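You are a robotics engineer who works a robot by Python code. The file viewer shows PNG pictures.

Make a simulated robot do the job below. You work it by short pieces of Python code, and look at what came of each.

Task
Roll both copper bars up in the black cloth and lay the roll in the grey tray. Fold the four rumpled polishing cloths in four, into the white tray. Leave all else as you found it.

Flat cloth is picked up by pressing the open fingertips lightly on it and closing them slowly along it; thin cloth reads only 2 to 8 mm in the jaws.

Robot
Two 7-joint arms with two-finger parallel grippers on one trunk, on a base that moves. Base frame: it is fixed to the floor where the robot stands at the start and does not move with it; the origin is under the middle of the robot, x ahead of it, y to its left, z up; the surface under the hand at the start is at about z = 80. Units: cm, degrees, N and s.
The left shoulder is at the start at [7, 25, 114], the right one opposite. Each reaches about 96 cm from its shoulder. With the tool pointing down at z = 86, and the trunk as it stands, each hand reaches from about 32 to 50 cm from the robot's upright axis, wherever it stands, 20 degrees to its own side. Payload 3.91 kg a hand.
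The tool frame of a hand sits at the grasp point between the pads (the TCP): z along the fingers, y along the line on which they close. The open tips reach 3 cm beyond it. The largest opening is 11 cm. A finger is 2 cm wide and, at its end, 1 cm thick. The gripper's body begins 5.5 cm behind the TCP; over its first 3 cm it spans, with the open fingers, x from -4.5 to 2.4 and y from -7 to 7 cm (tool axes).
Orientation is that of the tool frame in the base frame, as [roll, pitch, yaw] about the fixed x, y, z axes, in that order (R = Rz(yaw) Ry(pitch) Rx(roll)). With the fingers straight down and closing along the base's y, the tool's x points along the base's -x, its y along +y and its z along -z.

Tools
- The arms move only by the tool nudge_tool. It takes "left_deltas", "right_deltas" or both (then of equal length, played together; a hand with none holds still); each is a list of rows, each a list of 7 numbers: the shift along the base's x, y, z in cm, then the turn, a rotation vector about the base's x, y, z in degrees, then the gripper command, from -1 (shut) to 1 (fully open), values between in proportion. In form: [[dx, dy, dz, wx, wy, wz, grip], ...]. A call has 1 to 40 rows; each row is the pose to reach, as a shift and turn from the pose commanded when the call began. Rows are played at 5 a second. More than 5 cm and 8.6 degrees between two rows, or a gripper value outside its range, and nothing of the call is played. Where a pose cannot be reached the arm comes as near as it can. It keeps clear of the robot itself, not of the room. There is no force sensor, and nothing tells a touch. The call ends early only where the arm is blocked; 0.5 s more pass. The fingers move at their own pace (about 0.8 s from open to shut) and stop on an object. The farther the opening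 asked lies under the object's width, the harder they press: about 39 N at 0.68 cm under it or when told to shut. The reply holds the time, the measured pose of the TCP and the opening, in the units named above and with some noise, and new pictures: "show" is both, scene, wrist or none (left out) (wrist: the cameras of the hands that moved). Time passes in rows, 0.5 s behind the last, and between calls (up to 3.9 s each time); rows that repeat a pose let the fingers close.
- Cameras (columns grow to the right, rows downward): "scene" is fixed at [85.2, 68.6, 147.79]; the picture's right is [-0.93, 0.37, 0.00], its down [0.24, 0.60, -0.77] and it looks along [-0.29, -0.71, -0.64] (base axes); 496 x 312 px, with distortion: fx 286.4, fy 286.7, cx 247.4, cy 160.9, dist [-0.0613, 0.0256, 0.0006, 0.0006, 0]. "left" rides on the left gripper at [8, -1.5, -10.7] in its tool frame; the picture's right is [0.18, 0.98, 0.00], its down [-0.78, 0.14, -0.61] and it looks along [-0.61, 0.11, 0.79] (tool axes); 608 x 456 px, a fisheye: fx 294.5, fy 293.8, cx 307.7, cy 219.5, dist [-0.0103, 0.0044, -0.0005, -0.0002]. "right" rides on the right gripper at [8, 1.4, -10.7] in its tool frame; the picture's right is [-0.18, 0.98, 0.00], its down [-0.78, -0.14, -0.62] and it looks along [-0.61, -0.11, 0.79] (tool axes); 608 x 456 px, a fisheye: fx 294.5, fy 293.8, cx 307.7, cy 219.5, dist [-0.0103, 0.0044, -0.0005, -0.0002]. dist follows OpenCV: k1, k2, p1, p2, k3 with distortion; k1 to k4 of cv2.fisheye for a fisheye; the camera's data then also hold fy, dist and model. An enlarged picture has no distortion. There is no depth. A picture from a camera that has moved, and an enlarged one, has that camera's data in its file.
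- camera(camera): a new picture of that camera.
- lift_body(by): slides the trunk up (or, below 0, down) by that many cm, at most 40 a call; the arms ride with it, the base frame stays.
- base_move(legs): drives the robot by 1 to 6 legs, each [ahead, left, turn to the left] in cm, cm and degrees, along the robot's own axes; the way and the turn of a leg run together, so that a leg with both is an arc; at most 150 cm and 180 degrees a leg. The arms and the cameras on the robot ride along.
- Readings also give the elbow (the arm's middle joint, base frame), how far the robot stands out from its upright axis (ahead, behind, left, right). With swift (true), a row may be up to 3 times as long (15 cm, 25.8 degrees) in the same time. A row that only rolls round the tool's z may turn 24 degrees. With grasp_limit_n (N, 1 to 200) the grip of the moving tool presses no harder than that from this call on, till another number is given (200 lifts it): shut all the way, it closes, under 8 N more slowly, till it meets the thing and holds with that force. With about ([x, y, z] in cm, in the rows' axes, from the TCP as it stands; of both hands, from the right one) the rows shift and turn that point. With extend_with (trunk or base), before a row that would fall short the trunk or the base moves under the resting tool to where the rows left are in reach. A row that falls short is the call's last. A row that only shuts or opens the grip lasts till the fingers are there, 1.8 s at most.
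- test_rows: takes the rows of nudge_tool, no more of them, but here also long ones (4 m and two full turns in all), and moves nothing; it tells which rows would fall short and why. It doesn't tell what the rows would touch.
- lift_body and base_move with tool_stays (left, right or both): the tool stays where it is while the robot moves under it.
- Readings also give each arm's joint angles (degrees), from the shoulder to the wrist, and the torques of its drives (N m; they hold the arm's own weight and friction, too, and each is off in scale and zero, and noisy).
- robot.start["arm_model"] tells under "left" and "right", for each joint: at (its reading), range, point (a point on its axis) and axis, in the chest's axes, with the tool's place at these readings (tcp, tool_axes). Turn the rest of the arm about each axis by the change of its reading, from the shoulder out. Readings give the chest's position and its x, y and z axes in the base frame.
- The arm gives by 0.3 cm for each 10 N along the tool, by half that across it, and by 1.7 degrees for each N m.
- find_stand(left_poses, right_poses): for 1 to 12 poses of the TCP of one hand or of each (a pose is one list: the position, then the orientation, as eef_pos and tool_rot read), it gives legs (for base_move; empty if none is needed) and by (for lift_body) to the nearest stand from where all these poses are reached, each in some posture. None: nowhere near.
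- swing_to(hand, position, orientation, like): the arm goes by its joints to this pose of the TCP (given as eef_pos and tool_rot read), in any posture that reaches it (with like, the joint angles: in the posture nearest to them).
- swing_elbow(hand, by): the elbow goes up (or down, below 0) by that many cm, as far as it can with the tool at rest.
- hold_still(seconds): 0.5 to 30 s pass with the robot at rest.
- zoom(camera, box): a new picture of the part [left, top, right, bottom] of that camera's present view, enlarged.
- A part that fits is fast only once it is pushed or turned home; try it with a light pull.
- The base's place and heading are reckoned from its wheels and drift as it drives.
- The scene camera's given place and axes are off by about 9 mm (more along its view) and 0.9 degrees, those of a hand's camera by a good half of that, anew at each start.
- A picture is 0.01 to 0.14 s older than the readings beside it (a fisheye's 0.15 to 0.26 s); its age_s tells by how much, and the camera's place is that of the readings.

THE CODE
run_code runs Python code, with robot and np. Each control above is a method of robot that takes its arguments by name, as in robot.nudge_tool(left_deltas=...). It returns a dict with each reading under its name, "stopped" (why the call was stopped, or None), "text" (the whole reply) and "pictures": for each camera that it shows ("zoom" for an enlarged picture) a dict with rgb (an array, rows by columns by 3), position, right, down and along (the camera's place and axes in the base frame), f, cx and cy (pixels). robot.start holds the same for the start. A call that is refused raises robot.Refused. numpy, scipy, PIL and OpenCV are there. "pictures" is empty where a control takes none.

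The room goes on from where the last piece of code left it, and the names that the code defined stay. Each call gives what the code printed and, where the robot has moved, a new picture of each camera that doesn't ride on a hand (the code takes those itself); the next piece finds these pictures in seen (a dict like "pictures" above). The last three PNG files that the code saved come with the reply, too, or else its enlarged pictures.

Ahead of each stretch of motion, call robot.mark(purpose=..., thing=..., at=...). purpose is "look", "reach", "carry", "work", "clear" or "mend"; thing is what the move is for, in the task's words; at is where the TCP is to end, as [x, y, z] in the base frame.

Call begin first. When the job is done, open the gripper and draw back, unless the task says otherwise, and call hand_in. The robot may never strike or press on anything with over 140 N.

Request:
begin()

```text
The code runs in /workdir/runs/start0.
time: 0.0
left_eef_pos: [64.15, 26.53, 107.6]
left_tool_rot: [179.8, 0.1, -179.6]
left_gripper_width: 11.0
left_joint angles: [83.6, 39.8, -60.5, 88.4, 83.4, -115.0, 46.2]
left_joint torques: [22.83, 0.04, 10.13, 0.77, -0.1, -0.02, 0.06]
left_elbow: [38.8, 49.29, 111.41]
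right_eef_pos: [46.03, -64.96, 103.79]
right_tool_rot: [179.5, 0.1, 179.9]
right_gripper_width: 11.0
right_joint angles: [101.9, 1.5, 88.7, 92.2, -101.5, -91.1, -93.9]
right_joint torques: [22.38, 0.56, -8.28, -2.32, -0.09, -0.01, 0.47]
right_elbow: [46.1, -28.09, 122.3]
trunk travel left (down, up): [-57.5, 36.5]
robot x, y, heading: [-0.04, 0.17, -0.1]
stands out: [70.0, 29.0, 58.0, 72.0]
chest position: [0.47, 0.0, 113.97]
chest axes: [[1.0, 0.0, -0.0043], [0.0, 1.0, 0.0001], [0.0043, -0.0001, 1.0]]
at 0 s; pictures: scene
```

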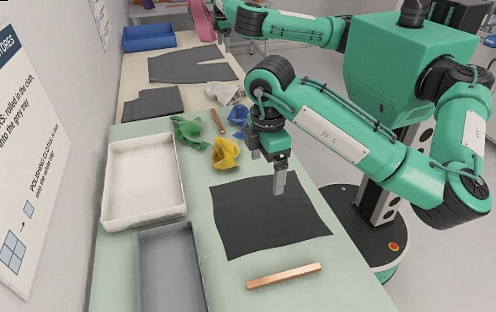

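```python
import numpy as np, cv2
from PIL import Image
print(robot.start.keys())
print(robot.start['pictures']['scene'].keys())
for k,v in robot.start['pictures']['scene'].items():
    if k!='rgb': print(k,v)
print(robot.start['arm_model'])
def save(p,name):
    Image.fromarray(p['rgb'] if isinstance(p,dict) else p).save(name)
l=robot.camera(camera='left'); r=robot.camera(camera='right')
save(l['pictures']['left'],'l.png'); save(r['pictures']['right'],'r.png')
z=robot.zoom(camera='scene',box=[0,0,496,312]); save(z['pictures']['zoom'],'z.png')
print(z['text']); print({k:v for k,v in l['pictures']['left'].items() if k!='rgb'})
print({k:(v if k!='rgb' else v.shape) for k,v in z['pictures']['zoom'].items()})
```

```text
dict_keys(['stopped', 'text', 'time', 'left_eef_pos', 'left_tool_rot', 'left_gripper_width', 'left_joint angles', 'left_joint torques', 'left_elbow', 'right_eef_pos', 'right_tool_rot', 'right_gripper_width', 'right_joint angles', 'right_joint torques', 'right_elbow', 'trunk travel left (down, up)', 'robot x, y, heading', 'stands out', 'chest position', 'chest axes', 'pictures', 'arm_model'])
dict_keys(['position', 'right', 'down', 'along', 'f', 'cx', 'cy', 'fy', 'dist', 'model', 'age_s', 'rgb'])
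position [ 85.2   68.6  147.79]
right [-0.9279  0.3728  0.    ]
down [ 0.2393  0.5957 -0.7667]
along [-0.2858 -0.7115 -0.642 ]
f 286.4
cx 247.4
cy 160.9
fy 286.7
dist [-0.0613  0.0256  0.0006  0.0006  0.    ]
model radial
age_s 0.037
{'left': {'at': [83.55, 39.78, -60.5, 88.38, 83.38, -115.01, 46.16], 'range': [[-66.0, 170.0], [-23.0, 147.0], [-147.0, 147.0], [2.0, 144.0], [-164.0, 164.0], [-115.0, 115.0], [-172.0, 172.0]], 'point': [[6.51, 17.46, 0.06], [6.51, 25.02, 0.06], [15.67, 32.69, -0.94], [38.28, 49.27, -2.41], [47.21, 42.88, 2.46], [63.01, 26.52, 13.2], [63.07, 26.53, 7.7]], 'axis': [[0.0, -1.0, 0.0001], [0.108, 0.0001, 0.9942], [-0.7641, -0.6398, 0.0831], [0.2192, -0.3786, -0.8992], [-0.6281, 0.6505, -0.427], [-0.7164, -0.6976, -0.0091], [-0.0098, -0.0029, 0.9999]], 'slides': [False, False, False, False, False, False, False], 'tcp': [63.2, 26.57, -5.8], 'tool_axes': [[-0.9999, -0.0069, -0.0099], [-0.0069, 1.0, 0.0028], [0.0098, 0.0029, -0.9999]]}, 'right': {'at': [101.88, 1.53, 88.65, 92.25, -101.54, -91.08, -93.91], 'range': [[-66.0, 170.0], [-23.0, 147.0], [-147.0, 147.0], [2.0, 144.0], [-164.0, 164.0], [-115.0, 115.0], [-172.0, 172.0]], 'point': [[6.51, -17.42, 0.06], [6.51, -24.98, 0.07], [18.23, -25.3, 2.59], [45.54, -28.05, 8.5], [46.67, -39.99, 9.03], [44.92, -65.09, 9.27], [44.98, -65.04, 3.77]], 'axis': [[0.0, -1.0, 0.0001], [0.2101, -0.0001, -0.9777], [0.9773, -0.0267, 0.21], [0.2094, -0.0237, -0.9775], [-0.0694, -0.9975, 0.0093], [-0.9975, 0.0693, -0.0106], [0.0113, 0.0089, -0.9999]], 'slides': [False, False, False, False, False, False, False], 'tcp': [45.13, -64.92, -9.73], 'tool_axes': [[-0.9999, 0.001, -0.0113], [0.0009, 1.0, 0.0089], [0.0113, 0.0089, -0.9999]]}}
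0.96 times; it has an f, cx and cy of its own
{'position': array([ 56.11,  24.95, 118.35]), 'right': array([-0.1843,  0.9828,  0.0036]), 'down': array([0.7733, 0.1427, 0.6178]), 'along': array([ 0.6067,  0.1166, -0.7864]), 'f': 294.5, 'cx': 307.7, 'cy': 219.5, 'fy': 293.8, 'dist': array([-0.0103,  0.0044, -0.0005, -0.0002]), 'model': 'fisheye', 'age_s': 0.233}
{'position': array([ 85.2 ,  68.6 , 147.79]), 'right': array([-0.9279,  0.3728,  0.    ]), 'down': array([ 0.2393,  0.5957, -0.7667]), 'along': array([-0.2858, -0.7115, -0.642 ]), 'f': 275.5, 'cx': 247.7, 'cy': 160.9, 'age_s': 0.037, 'rgb': (312, 496, 3)}
at 0 s; pictures: l.png, r.png, z.png
```

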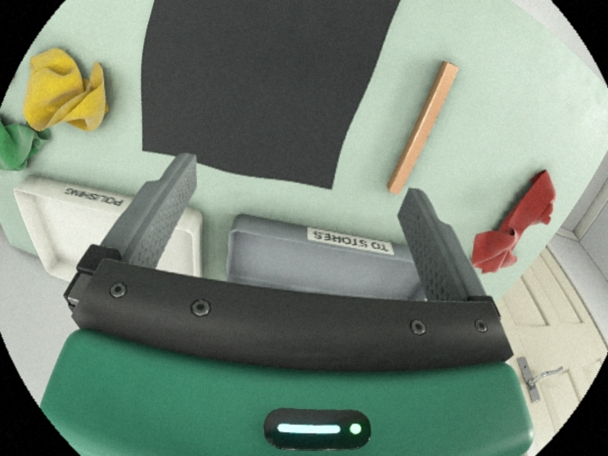

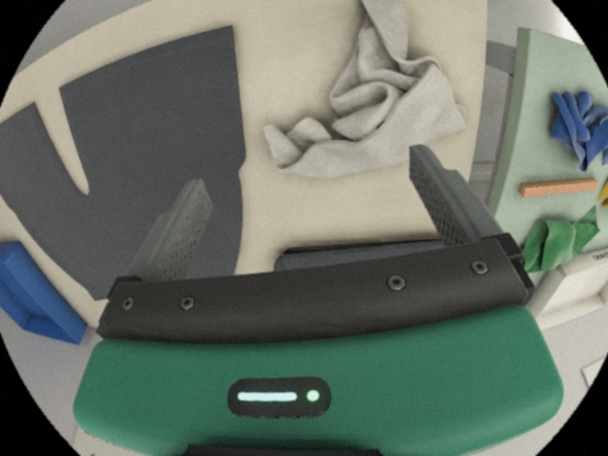

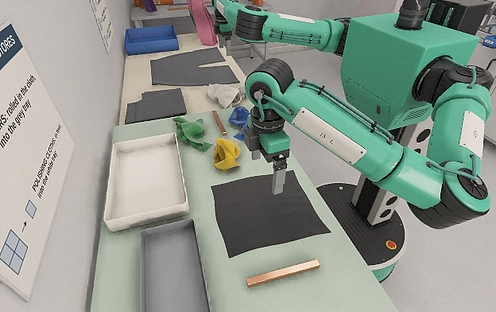

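```python
z=robot.zoom(camera='scene',box=[0,20,100,312]); print(z['text'], z['pictures']['zoom']['rgb'].shape)
im=z['pictures']['zoom']['rgb']; save(cv2.resize(im,None,fx=2,fy=2,interpolation=cv2.INTER_CUBIC),'a.png')
z=robot.zoom(camera='scene',box=[150,70,280,180]); print(z['text'], z['pictures']['zoom']['rgb'].shape)
im=z['pictures']['zoom']['rgb']; save(cv2.resize(im,None,fx=2,fy=2,interpolation=cv2.INTER_CUBIC),'b.png')
z=robot.zoom(camera='scene',box=[80,120,400,312]); print(z['text'], z['pictures']['zoom']['rgb'].shape)
im=z['pictures']['zoom']['rgb']; save(cv2.resize(im,None,fx=2,fy=2,interpolation=cv2.INTER_CUBIC),'c.png')
```

```text
1.03 times; it has an f, cx and cy of its own (312, 496, 3)
2.80 times; it has an f, cx and cy of its own (312, 496, 3)
1.51 times; it has an f, cx and cy of its own (312, 496, 3)
at 0 s; pictures: a.png, b.png, c.png
```

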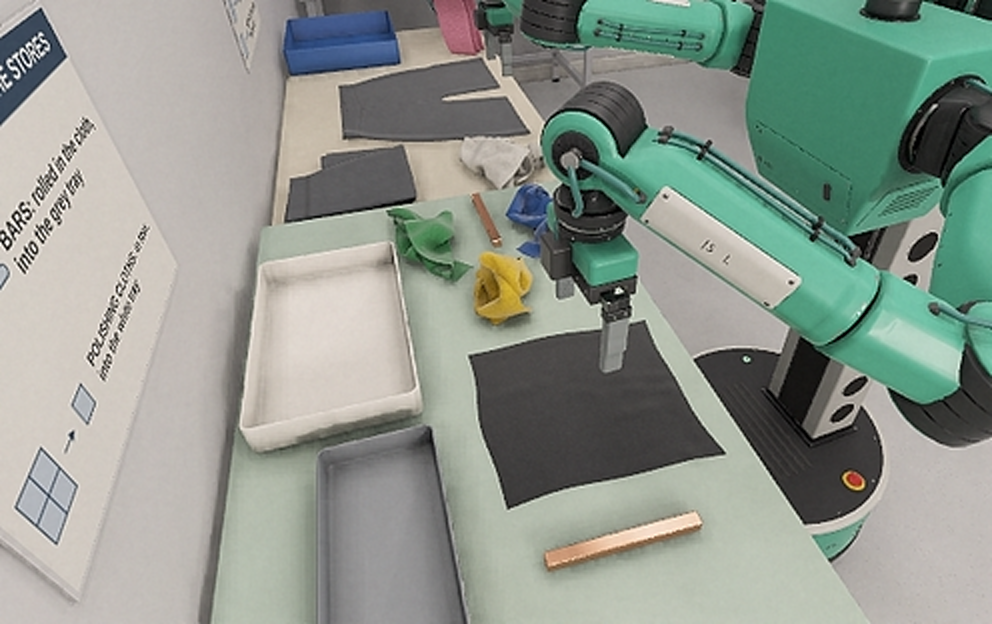

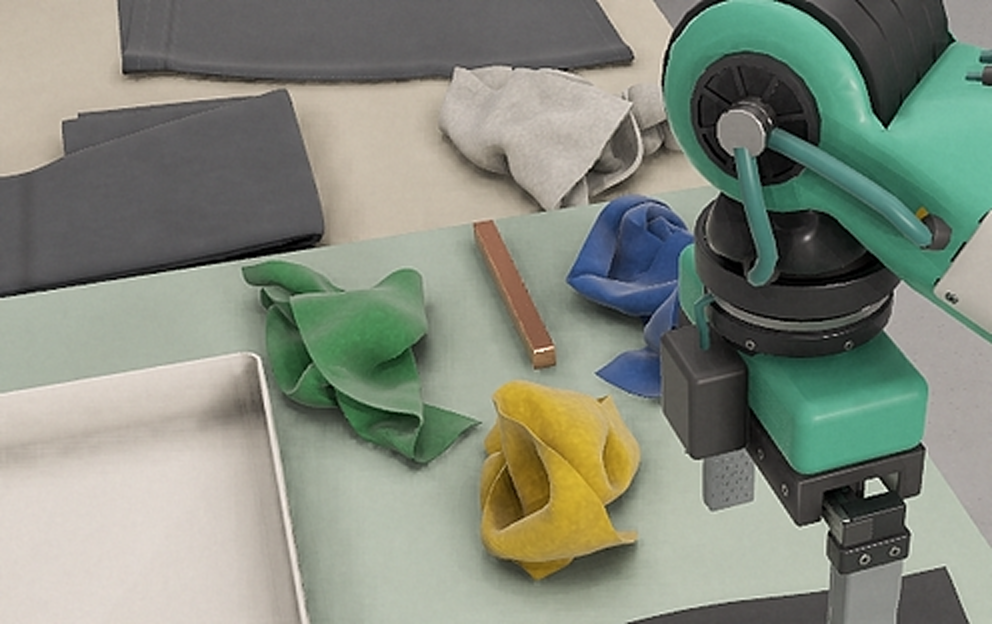

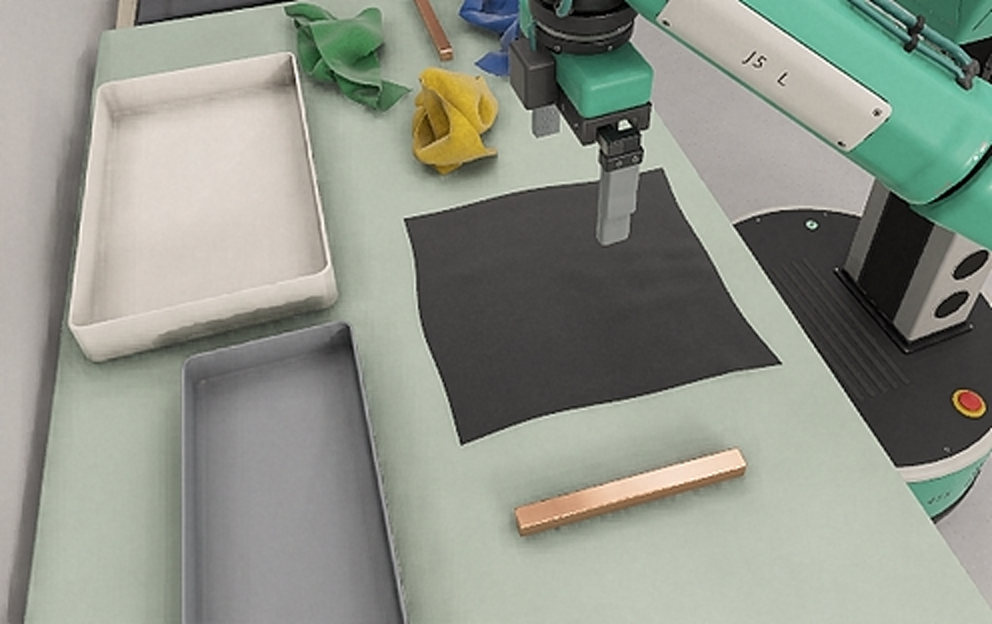

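```python
from scipy.spatial.transform import Rotation as Rot
def Rm(p): return np.array([p['right'],p['down'],p['along']],float)
def proj(p,X):
    X=np.asarray(X,float); sh=X.shape[:-1]
    c=(X.reshape(-1,3)-p['position'])@Rm(p).T
    fx=p['f']; fy=p.get('fy',fx); m=p.get('model')
    if m=='fisheye':
        r=np.hypot(c[:,0],c[:,1])+1e-9; th=np.arctan2(r,c[:,2]); k=p['dist']
        td=th*(1+k[0]*th**2+k[1]*th**4+k[2]*th**6+k[3]*th**8)
        x=c[:,0]/r*td; y=c[:,1]/r*td
        bad=th>1.35
    else:
        zz=np.maximum(c[:,2],1e-3)
        x=c[:,0]/zz; y=c[:,1]/zz; bad=(c[:,2]<1)|(x*x+y*y>1.6)
        if m=='radial':
            k1,k2,p1,p2,k3=p['dist']; r2=x*x+y*y; f=1+k1*r2+k2*r2**2+k3*r2**3
            x,y=x*f+2*p1*x*y+p2*(r2+2*x*x), y*f+p1*(r2+2*y*y)+2*p2*x*y
    u=np.stack([fx*x+p['cx'],fy*y+p['cy']],-1); u[bad]=-1e4
    return u.reshape(sh+(2,))
def ray(p,uv):
    uv=np.asarray(uv,float).reshape(-1,2)
    fx=p['f']; fy=p.get('fy',fx); m=p.get('model')
    x=(uv[:,0]-p['cx'])/fx; y=(uv[:,1]-p['cy'])/fy
    if m=='fisheye':
        td=np.hypot(x,y)+1e-9; th=td.copy(); k=p['dist']
        for i in range(10): th=td/(1+k[0]*th**2+k[1]*th**4+k[2]*th**6+k[3]*th**8)
        d=np.stack([np.sin(th)*x/td,np.sin(th)*y/td,np.cos(th)],-1)
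    else:
        if m=='radial':
            q=cv2.undistortPoints(np.stack([x,y],-1).reshape(-1,1,2),np.eye(3),np.array(p['dist'],float)).reshape(-1,2); x,y=q.T
        d=np.stack([x,y,np.ones_like(x)],-1); d/=np.linalg.norm(d,axis=1)[:,None]
    return d@Rm(p)
def hit(p,uv,z=80):
    d=ray(p,uv); t=(z-p['position'][2])/d[:,2]
    return (p['position']+d*t[:,None]).squeeze()
def tri(obs):
    A=np.zeros((3,3)); b=np.zeros(3)
    for p,uv in obs:
        d=ray(p,uv)[0]; M=np.eye(3)-np.outer(d,d); A+=M; b+=M@p['position']
    X=np.linalg.solve(A,b)
    res=[np.linalg.norm(np.cross(X-p['position'],ray(p,uv)[0])) for p,uv in obs]
    return X,res
def ortho(p,xr,yr,z=80,s=10,grid=5):
    # picture: up = +x, left = +y
    xs=np.arange(xr[1],xr[0],-1/s); ys=np.arange(yr[1],yr[0],-1/s)
    Y,X=np.meshgrid(ys,xs); P=np.stack([X,Y,np.full_like(X,z)],-1)
    u=proj(p,P).astype(np.float32)
    im=cv2.remap(p['rgb'],u[...,0],u[...,1],cv2.INTER_CUBIC)
    if grid: im=drawgrid(im,xr,yr,s,grid)
    return im
def drawgrid(im,xr,yr,s,grid):
    im=im.copy(); ov=im.copy()
    for x in np.arange(np.ceil(xr[0]/grid)*grid,xr[1],grid):
        r=int(round((xr[1]-x)*s)); cv2.line(ov,(0,r),(im.shape[1],r),(255,255,255),1)
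    for y in np.arange(np.ceil(yr[0]/grid)*grid,yr[1],grid):
        c=int(round((yr[1]-y)*s)); cv2.line(ov,(c,0),(c,im.shape[0]),(255,255,255),1)
    im=cv2.addWeighted(ov,0.3,im,0.7,0)
    for x in np.arange(np.ceil(xr[0]/grid)*grid,xr[1],grid):
        r=int(round((xr[1]-x)*s)); cv2.putText(im,'%d'%x,(2,r+4),0,0.4,(255,0,255),1,cv2.LINE_AA)
    for y in np.arange(np.ceil(yr[0]/grid)*grid,yr[1],grid):
        c=int(round((yr[1]-y)*s)); cv2.putText(im,'%d'%y,(c-8,12),0,0.4,(255,0,255),1,cv2.LINE_AA)
    return im
S0=robot.camera(camera='scene')['pictures']['scene']; L0=l['pictures']['left']; R0=r['pictures']['right']
save(np.vstack([ortho(S0,(25,105),(-50,80),s=8),ortho(L0,(25,105),(-50,80),s=8)]),'a.png')
ims=[]
for box in ([0,20,100,130],[0,110,100,220],[0,200,100,312],[60,0,140,60]):
    ims.append(robot.zoom(camera='scene',box=box)['pictures']['zoom']['rgb'])
save(np.vstack([np.hstack(ims[:2]),np.hstack(ims[2:])]),'b.png')
save(ortho(R0,(25,105),(-110,20),s=8),'c.png')
```

```text
at 0 s; pictures: a.png, b.png, c.png
```

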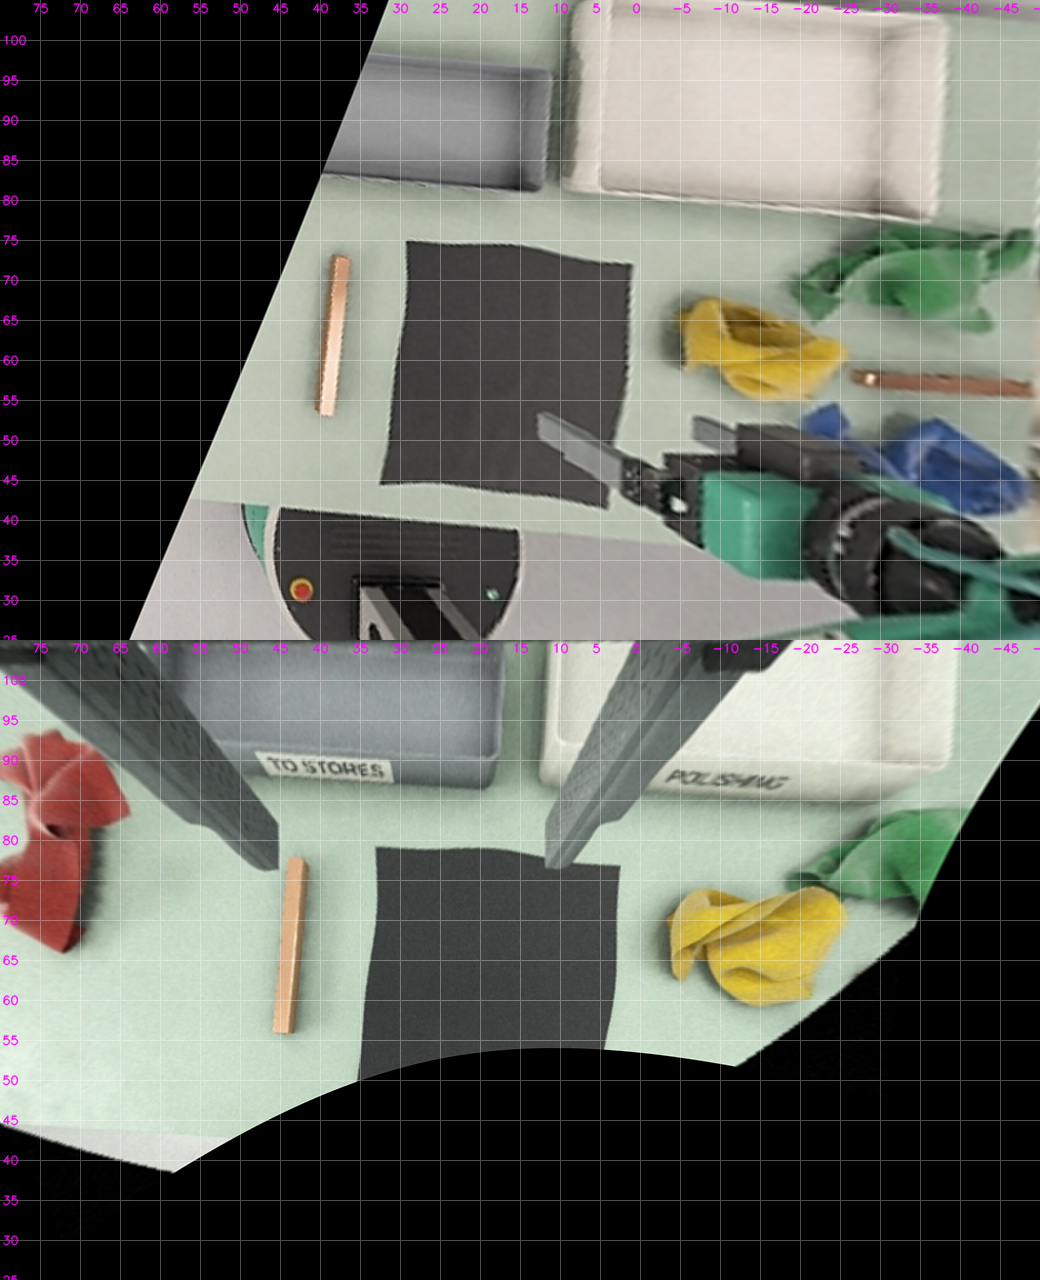

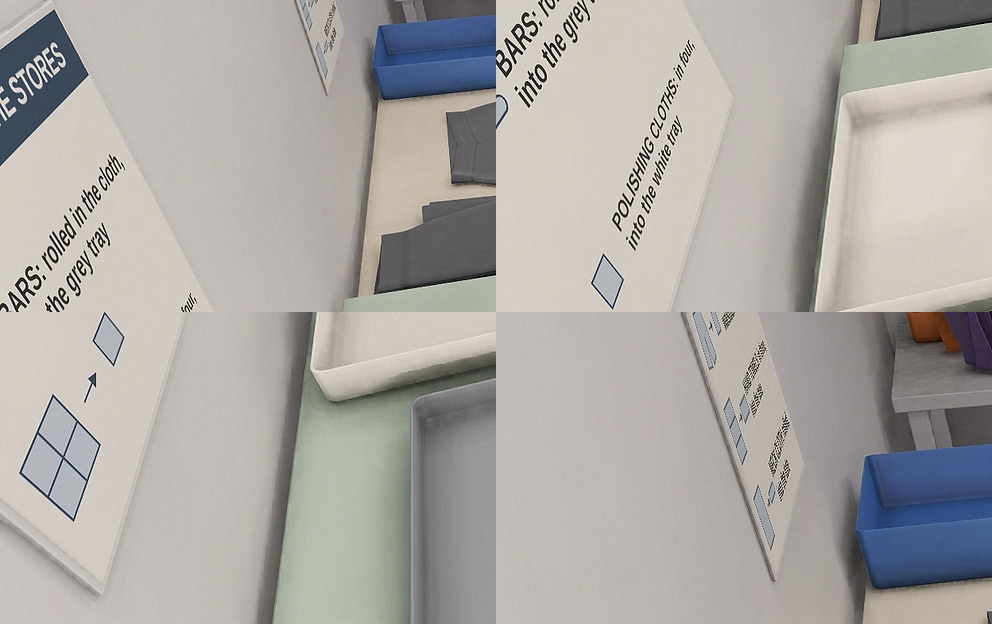

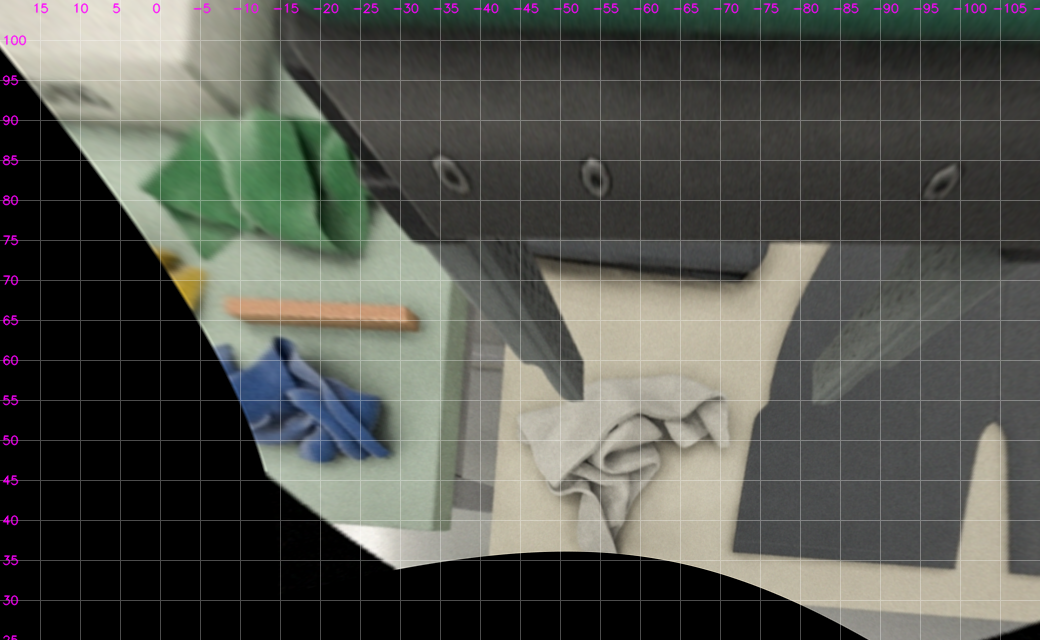

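```python
def pp(p,x,y,z=80): return proj(p,[x,y,z])
print(tri([(S0,pp(S0,74.9,29.1)),(L0,pp(L0,79.1,33.1))]))
print(tri([(S0,pp(S0,72,0.7)),(L0,pp(L0,76.7,2.5))]))
print(tri([(S0,pp(S0,53,39.3)),(L0,pp(L0,55.8,44.6))]))
print(tri([(S0,pp(S0,73,37.4)),(L0,pp(L0,77.7,42.8))]))
print(tri([(S0,pp(S0,68.5,-19.2)),(L0,pp(L0,74.3,-18.3)),(R0,pp(R0,81.3,2.5))]))
print(tri([(S0,pp(S0,57.8,-26.7)),(R0,pp(R0,66.7,-8))]))
print(tri([(S0,pp(S0,56.5,-49.5)),(R0,pp(R0,65,-32.4))]))
z=robot.zoom(camera='left',box=[100,0,450,260])['pictures']['zoom']; save(z,'a.png')
z=robot.zoom(camera='right',box=[470,20,608,300])['pictures']['zoom']; save(z,'b.png')
z=robot.zoom(camera='left',box=[440,130,600,300])['pictures']['zoom']; save(z,'c.png')
```

```text
(array([75.80399528, 32.05631267, 85.27586233]), [np.float64(0.14550714894987438), np.float64(0.14552461043074874)])
(array([73.26254616,  6.30376988, 85.97525077]), [np.float64(0.2973655210532524), np.float64(0.2974444328088587)])
(array([55.77582687, 41.72664462, 85.67367406]), [np.float64(0.07796640692884657), np.float64(0.07797802889787331)])
(array([74.19072459, 40.06954168, 86.01074541]), [np.float64(0.14059349422096357), np.float64(0.140609891890371)])
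(array([ 71.1620343 , -10.90557465,  86.86235101]), [np.float64(1.088828714546002), np.float64(0.23687963579376767), np.float64(1.2138188833243373)])
(array([ 60.8398097 , -18.15224782,  86.32269533]), [np.float64(0.5650784431329452), np.float64(0.5651410047528324)])
(array([ 59.50696728, -38.3460009 ,  86.57071918]), [np.float64(0.30444212034236856), np.float64(0.3046431149396781)])
at 0 s; pictures: a.png, b.png, c.png
```

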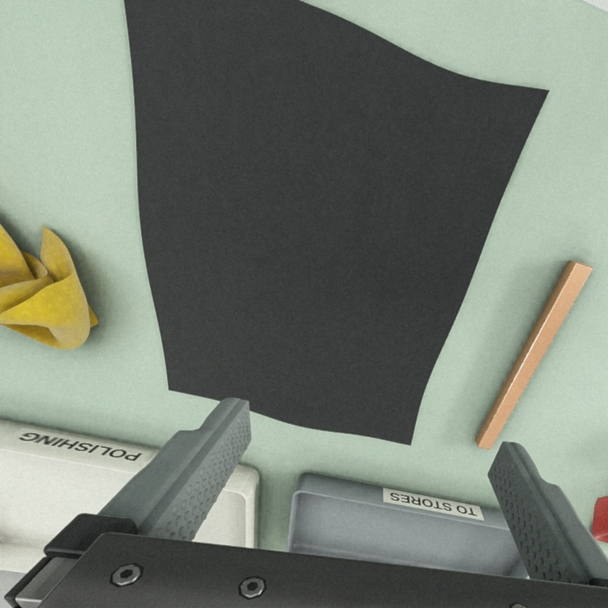

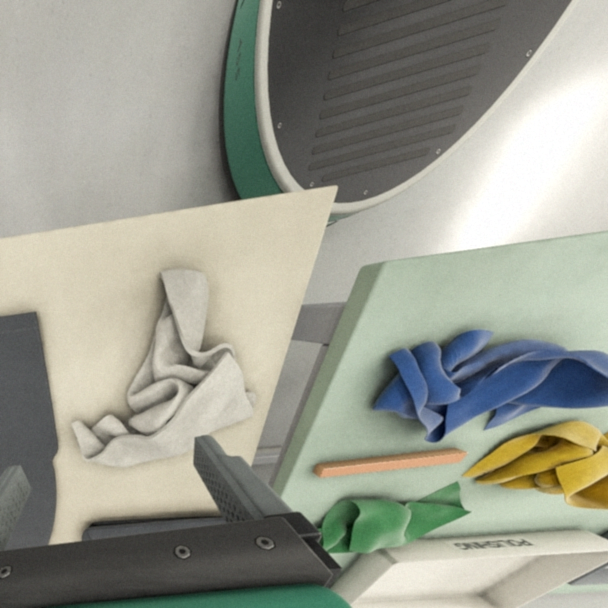

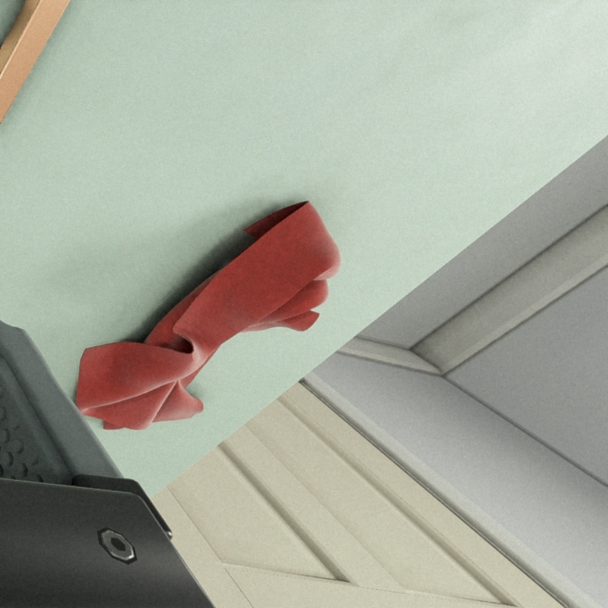

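```python
def cam(name): return robot.camera(camera=name)['pictures'][name]
SZ={'scene':(496,312),'left':(608,456),'right':(608,456)}
def zoomat(name,X,half,base=None):
    p=base or cam(name); u=proj(p,X); W,H=SZ[name]
    hw=half; hh=half*(312/496 if name=='scene' else 1)
    cx=np.clip(u[0],hw,W-hw); cy=np.clip(u[1],hh,H-hh)
    box=[float(round(v)) for v in (cx-hw,cy-hh,cx+hw,cy+hh)]
    return robot.zoom(camera=name,box=box)['pictures']['zoom']
def zbox(name,box): return robot.zoom(camera=name,box=box)['pictures']['zoom']
zL=zbox('left',[100,0,450,260]); zS=zbox('scene',[190,160,350,300])
print({k:v for k,v in zL.items() if k!='rgb'}); print({k:v for k,v in zS.items() if k!='rgb'})
def darkpoly(p,thr=100):
    g=p['rgb'].astype(float); m=((g.max(2)<thr)).astype(np.uint8)
    m=cv2.morphologyEx(m,cv2.MORPH_OPEN,np.ones((2,2),np.uint8))
    cs,_=cv2.findContours(m,cv2.RETR_EXTERNAL,cv2.CHAIN_APPROX_NONE)
    return cs
a=ortho(zL,(35,85),(-5,55),z=85,s=12); b=ortho(zS,(35,85),(-5,55),z=85,s=12)
save(np.hstack([a,b]),'a.png')
save(cv2.resize(zS['rgb'],None,fx=2,fy=2,interpolation=cv2.INTER_CUBIC),'b.png')
```

```text
{'position': array([ 56.11,  24.95, 118.35]), 'right': array([-0.1843,  0.9828,  0.0036]), 'down': array([0.7733, 0.1427, 0.6178]), 'along': array([ 0.6067,  0.1166, -0.7864]), 'f': 331.9, 'cx': 383.0, 'cy': 478.7, 'age_s': 0.233}
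{'position': array([ 85.2 ,  68.6 , 147.79]), 'right': array([-0.9279,  0.3728,  0.    ]), 'down': array([ 0.2393,  0.5957, -0.7667]), 'along': array([-0.2858, -0.7115, -0.642 ]), 'f': 626.4, 'cx': 197.4, 'cy': 2.0, 'age_s': 0.037}
at 0 s; pictures: a.png, b.png
```

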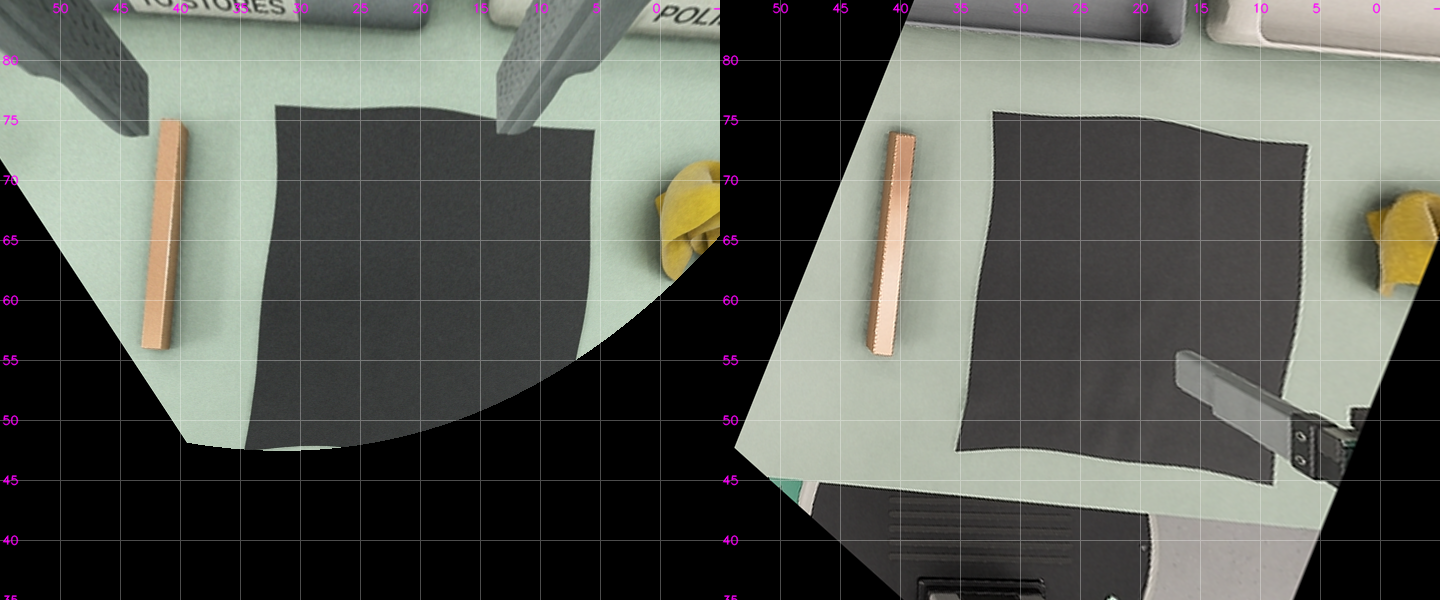

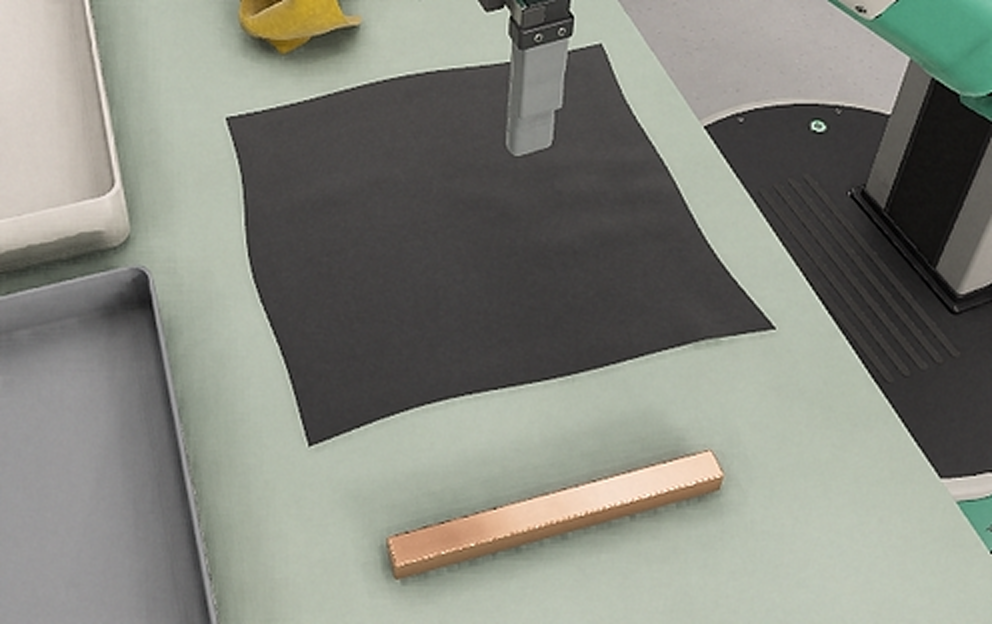

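```python
ZT=85.2
def mosaic(ps,xr,yr,z,s=8,grid=5):
    out=None
    for p in ps:
        im=ortho(p,xr,yr,z,s,grid=0)
        m=ortho({**p,'rgb':np.full_like(p['rgb'],255)},xr,yr,z,s,grid=0)[...,0]>250
        m&=im.sum(2)>0
        if out is None: out=im
        else: out[m]=im[m]
    return drawgrid(out,xr,yr,s,grid) if grid else out
zs=[zbox('scene',b) for b in ([80,90,240,190],[160,70,320,170],[80,180,240,280],[190,160,350,260],[80,212,240,312],[230,212,390,312])]
A=mosaic([S0]+zs,(30,110),(-45,85),ZT,s=10)
zl=[zbox('left',b) for b in ([0,0,200,200],[0,130,220,350],[400,0,608,208],[400,120,608,328],[200,120,440,360])]
B=mosaic([L0]+zl,(30,110),(-45,85),ZT,s=10)
save(A,'a.png'); save(B,'b.png')
zr=zbox('right',[490,20,608,290])
save(mosaic([R0,zr],(30,110),(-60,20),ZT,s=10),'c.png')
t=robot.test_rows(left_deltas=[[0,0,-19,0,0,0,1],[10,0,-19,0,0,0,1],[15,0,-19,0,0,0,1],[18,0,-19,0,0,0,1],[22,0,-19,0,0,0,1]]); print(t['text'])
t=robot.test_rows(left_deltas=[[0,0,-19,0,0,0,1],[-10,0,-19,0,0,0,1],[-20,0,-19,0,0,0,1],[-30,0,-19,0,0,0,1],[-30,-15,-19,0,0,0,1]]); print(t['text']); print(t.keys())
```

```text
left hand would fall short: row 5 (row 5: the arm is stretched; short by 2.2 cm and 0.0 degrees; no clear posture reaches the last pose from here; it does with the base 10.0 cm ahead and 0.0 to the left; it does with the tool turned by [0.0, -30.0, 0.0] degrees about the base axes; with extend_with the robot looks for a place from which the rows are in reach)
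every row is in reach
dict_keys(['stopped', 'text', 'every row is in reach', 'pictures'])
at 0 s; pictures: scene, a.png, b.png, c.png
```

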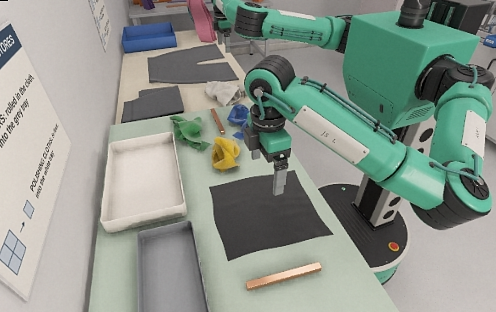

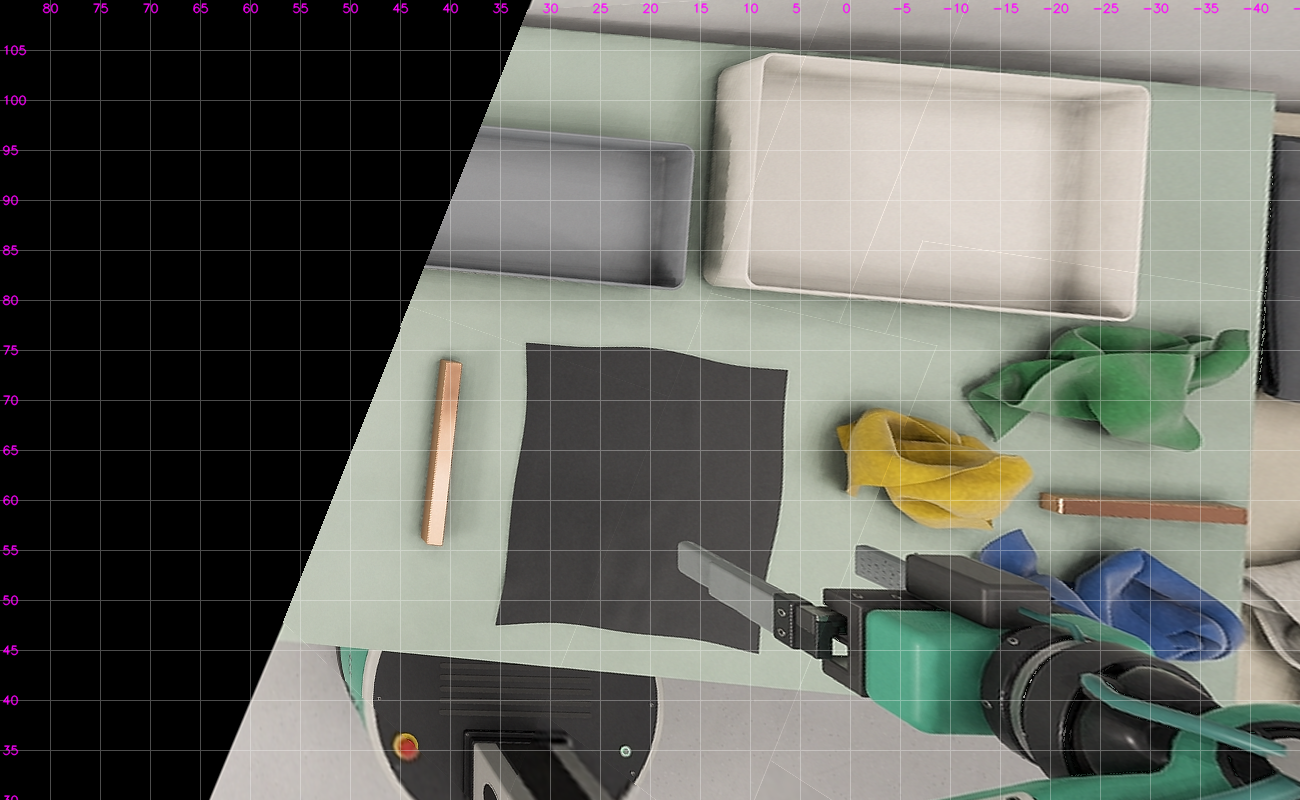

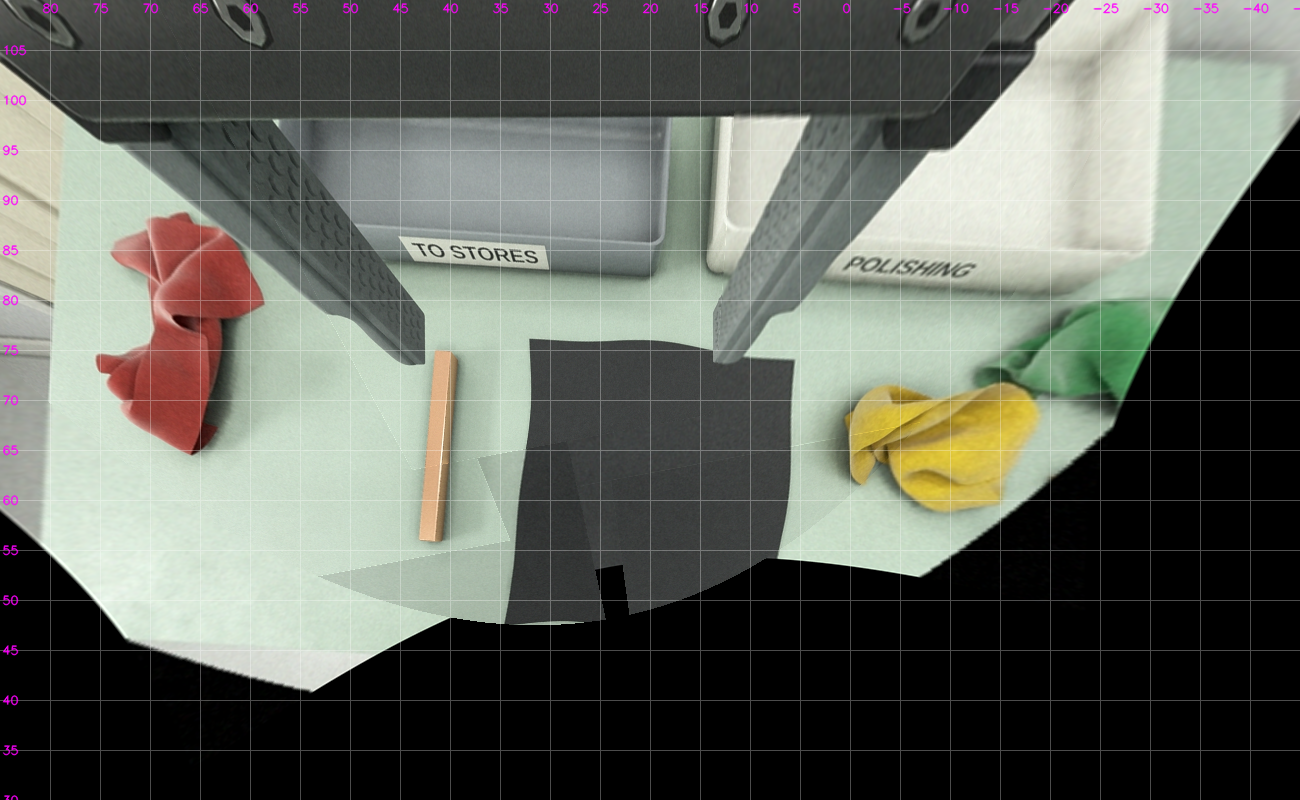

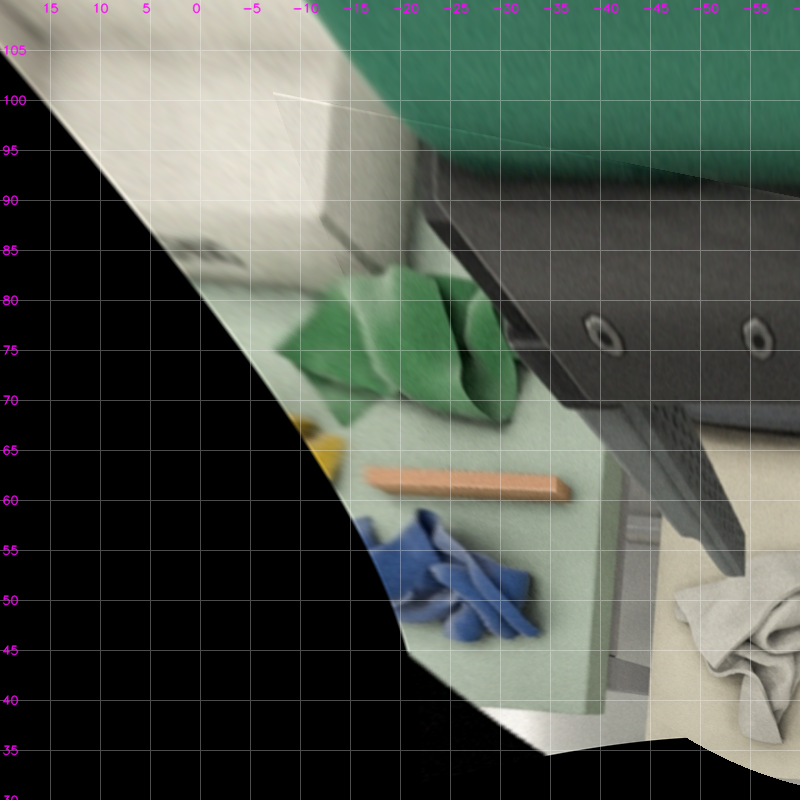

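```python
z1=zoomat('left',[57,41.5,86],30,L0); z2=zoomat('scene',[57,41.5,86],24,S0); z3=zoomat('scene',[74,40,86],24,S0); z4=zoomat('right',[60,-35,86],25,R0); z5=zoomat('scene',[60,-22,86],24,S0)
save(np.hstack([z1['rgb'],z4['rgb']]),'a.png'); save(np.hstack([z2['rgb'],z3['rgb'],z5['rgb']]),'b.png')
z6=zoomat('left',[76,66,87],62,L0); z7=zoomat('left',[65,-6,87],60,L0)
save(np.hstack([z6['rgb'],z7['rgb']])[::-1,::-1],'c.png')
for z in (z1,z2,z3,z4,z5): print(z['f'])
```

```text
1688.4
2871.8
2887.7
1694.7
2863.9
at 0 s; pictures: a.png, b.png, c.png
```

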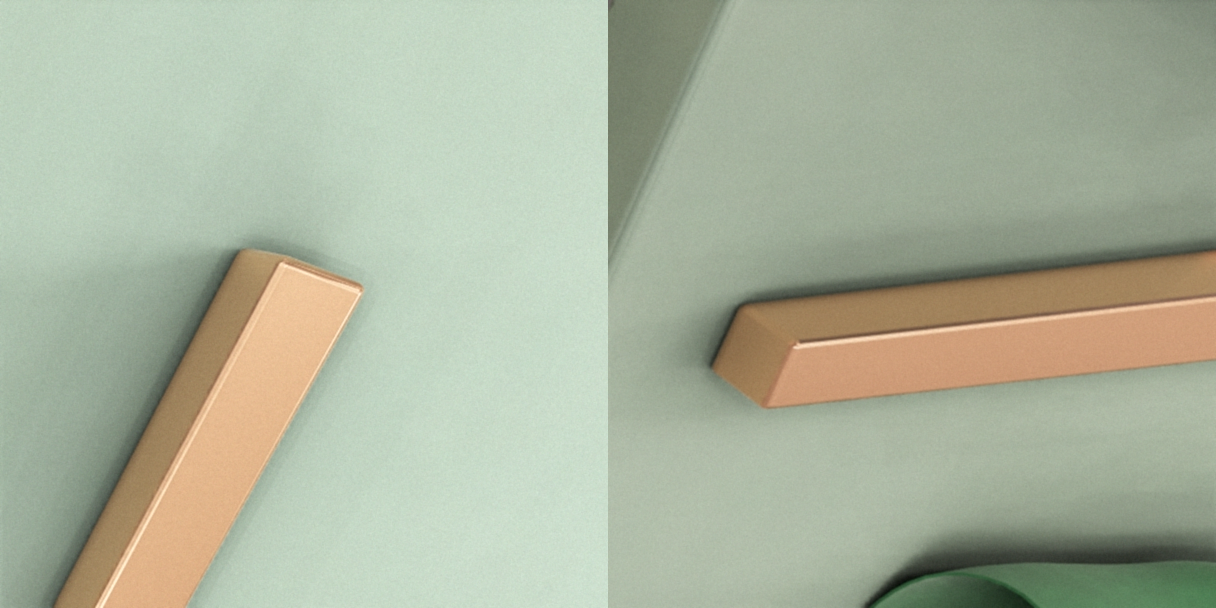

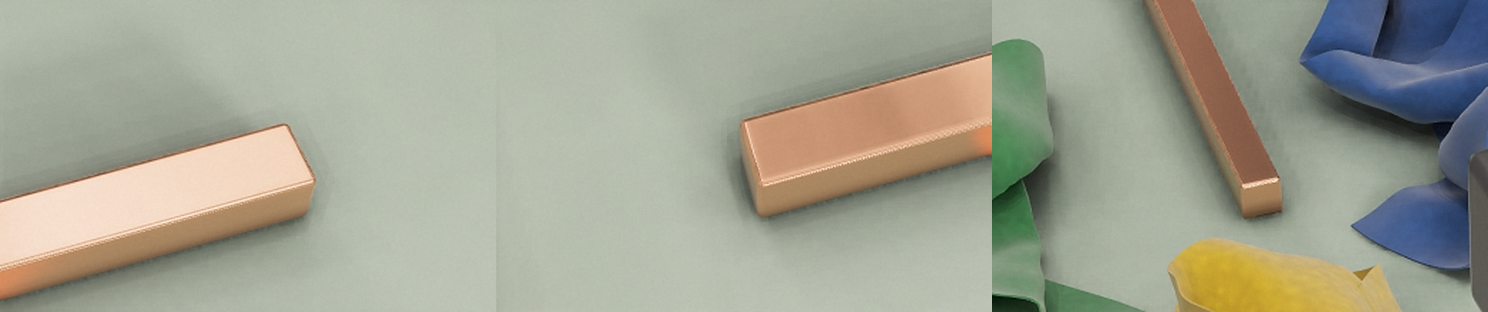

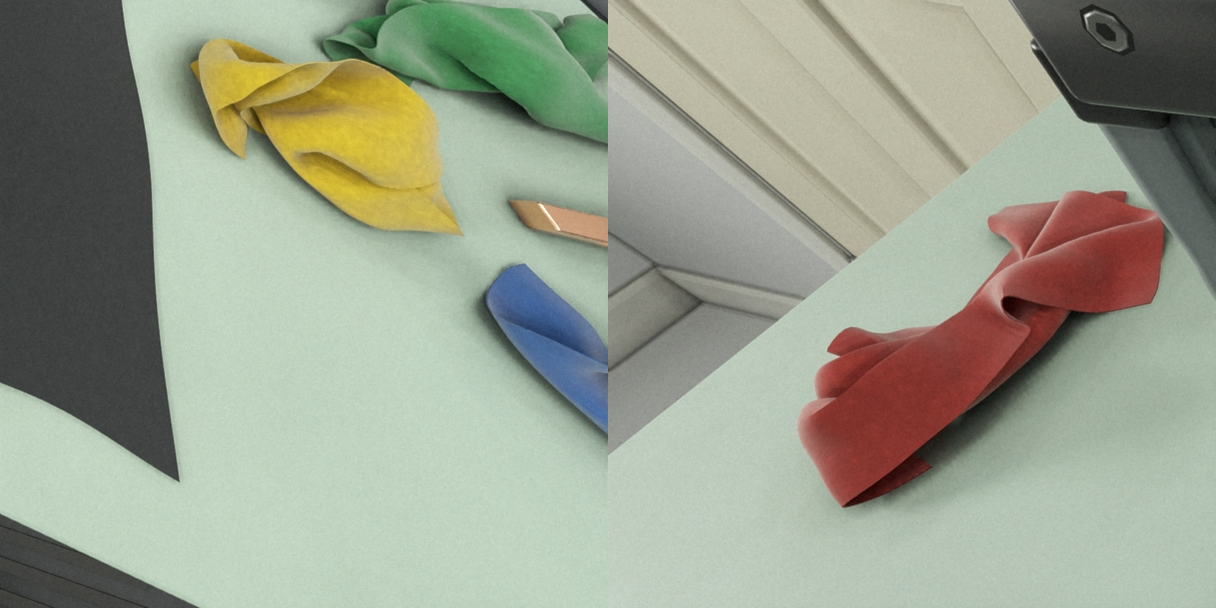

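```python
print(tri([(z1,(281,260)),(z2,(290,123))]), tri([(z1,(364,288)),(z2,(316,183))]))
def height(p,top,bot,z=ZT):
    B=hit(p,bot,z); d=ray(p,top)[0]; t=np.dot(B[:2]-p['position'][:2],d[:2])/np.dot(d[:2],d[:2]); return B,p['position'][2]+t*d[2]-z
print(height(z1,(281,260),(240,249)),height(z2,(316,183),(310,215)),height(z3,(266,184),(268,218)),height(z4,(190,342),(137,303)),height(z5,(249,184),(253,218)))
print(hit(z1,[(281,260),(364,288)],86.6),hit(z2,[(290,123),(316,183)],86.6),hit(z3,[(244,121),(266,184)],86.6))
print(hit(z4,[(190,342),(158,408)],86.6),hit(z5,[(249,184),(289,178)],86.6))
AM=robot.start['arm_model']
def fk(h,q,full=False):
    m=AM[h]; R=np.eye(3); t=np.zeros(3); pts=[]
    for i in range(7):
        a=np.array(m['axis'][i]); a=a/np.linalg.norm(a); p=np.array(m['point'][i])
        pts.append(R@p+t)
        Ri=Rot.from_rotvec(a*np.radians(q[i]-m['at'][i])).as_matrix()
        t=R@(p-Ri@p)+t; R=R@Ri
    X=R@np.array(m['tcp'])+t; T=R@np.array(m['tool_axes']).T
    return (X,T,np.array(pts)) if full else (X,T)
print(fk('left',robot.start['left_joint angles']))
# base outline on the floor seen by the scene camera
for uv in [(318,186),(350,183),(406,245),(400,268),(380,283)]: print(hit(S0,uv,20),hit(S0,uv,25))
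```

```text
(array([55.87083124, 41.20723936, 86.03004233]), [np.float64(0.10361104152621145), np.float64(0.10360099282811899)]) (array([56.04405582, 42.73054506, 85.97094358]), [np.float64(0.022522331660071105), np.float64(0.022477115057563102)])
(array([55.94457824, 40.82422727, 85.2       ]), np.float64(1.4896167584979594)) (array([56.23202492, 43.03980525, 85.2       ]), np.float64(1.3440676180877773)) (array([74.01152375, 41.06689105, 85.2       ]), np.float64(1.5457478528602735)) (array([ 59.75759544, -36.86670487,  85.2       ]), np.float64(1.4600379770431715)) (array([ 60.7328476 , -18.97451066,  85.2       ]), np.float64(1.5643344714887206))
[[55.9660582  40.86935875 86.6       ]
 [56.06630873 42.37719606 86.6       ]] [[56.03889254 41.49001661 86.6       ]
 [56.31720169 42.99690376 86.6       ]] [[73.95022801 39.50648389 86.6       ]
 [74.02643433 40.9843122  86.6       ]]
[[ 59.82852951 -36.8282981   86.6       ]
 [ 61.34435295 -36.87476044  86.6       ]] [[ 60.72511762 -19.22654462  86.6       ]
 [ 59.18682265 -19.04621174  86.6       ]]
(array([63.1958784 , 26.57576241, -5.74895994]), array([[-0.9998865 , -0.007483  ,  0.01069968],
       [-0.00748298,  0.99999646,  0.00266882],
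       [-0.01079959,  0.00255636, -0.99989142]]))
[ -3.85481215 -33.53869852  20.        ] [ -0.37039192 -29.5423491   25.        ]
[-24.47424877 -28.09401711  20.        ] [-20.18305819 -24.31070006  25.        ]
[-23.07707797  21.24017519  20.        ] [-18.84055406  23.09320848  25.        ]
[-10.44347483  30.08767876  20.        ] [-6.70126203 31.5945385  25.        ]
[ 3.94031367 32.31356577 20.        ] [ 7.1197364  33.73333392 25.        ]
at 0 s; pictures: none, as the robot has not moved
```

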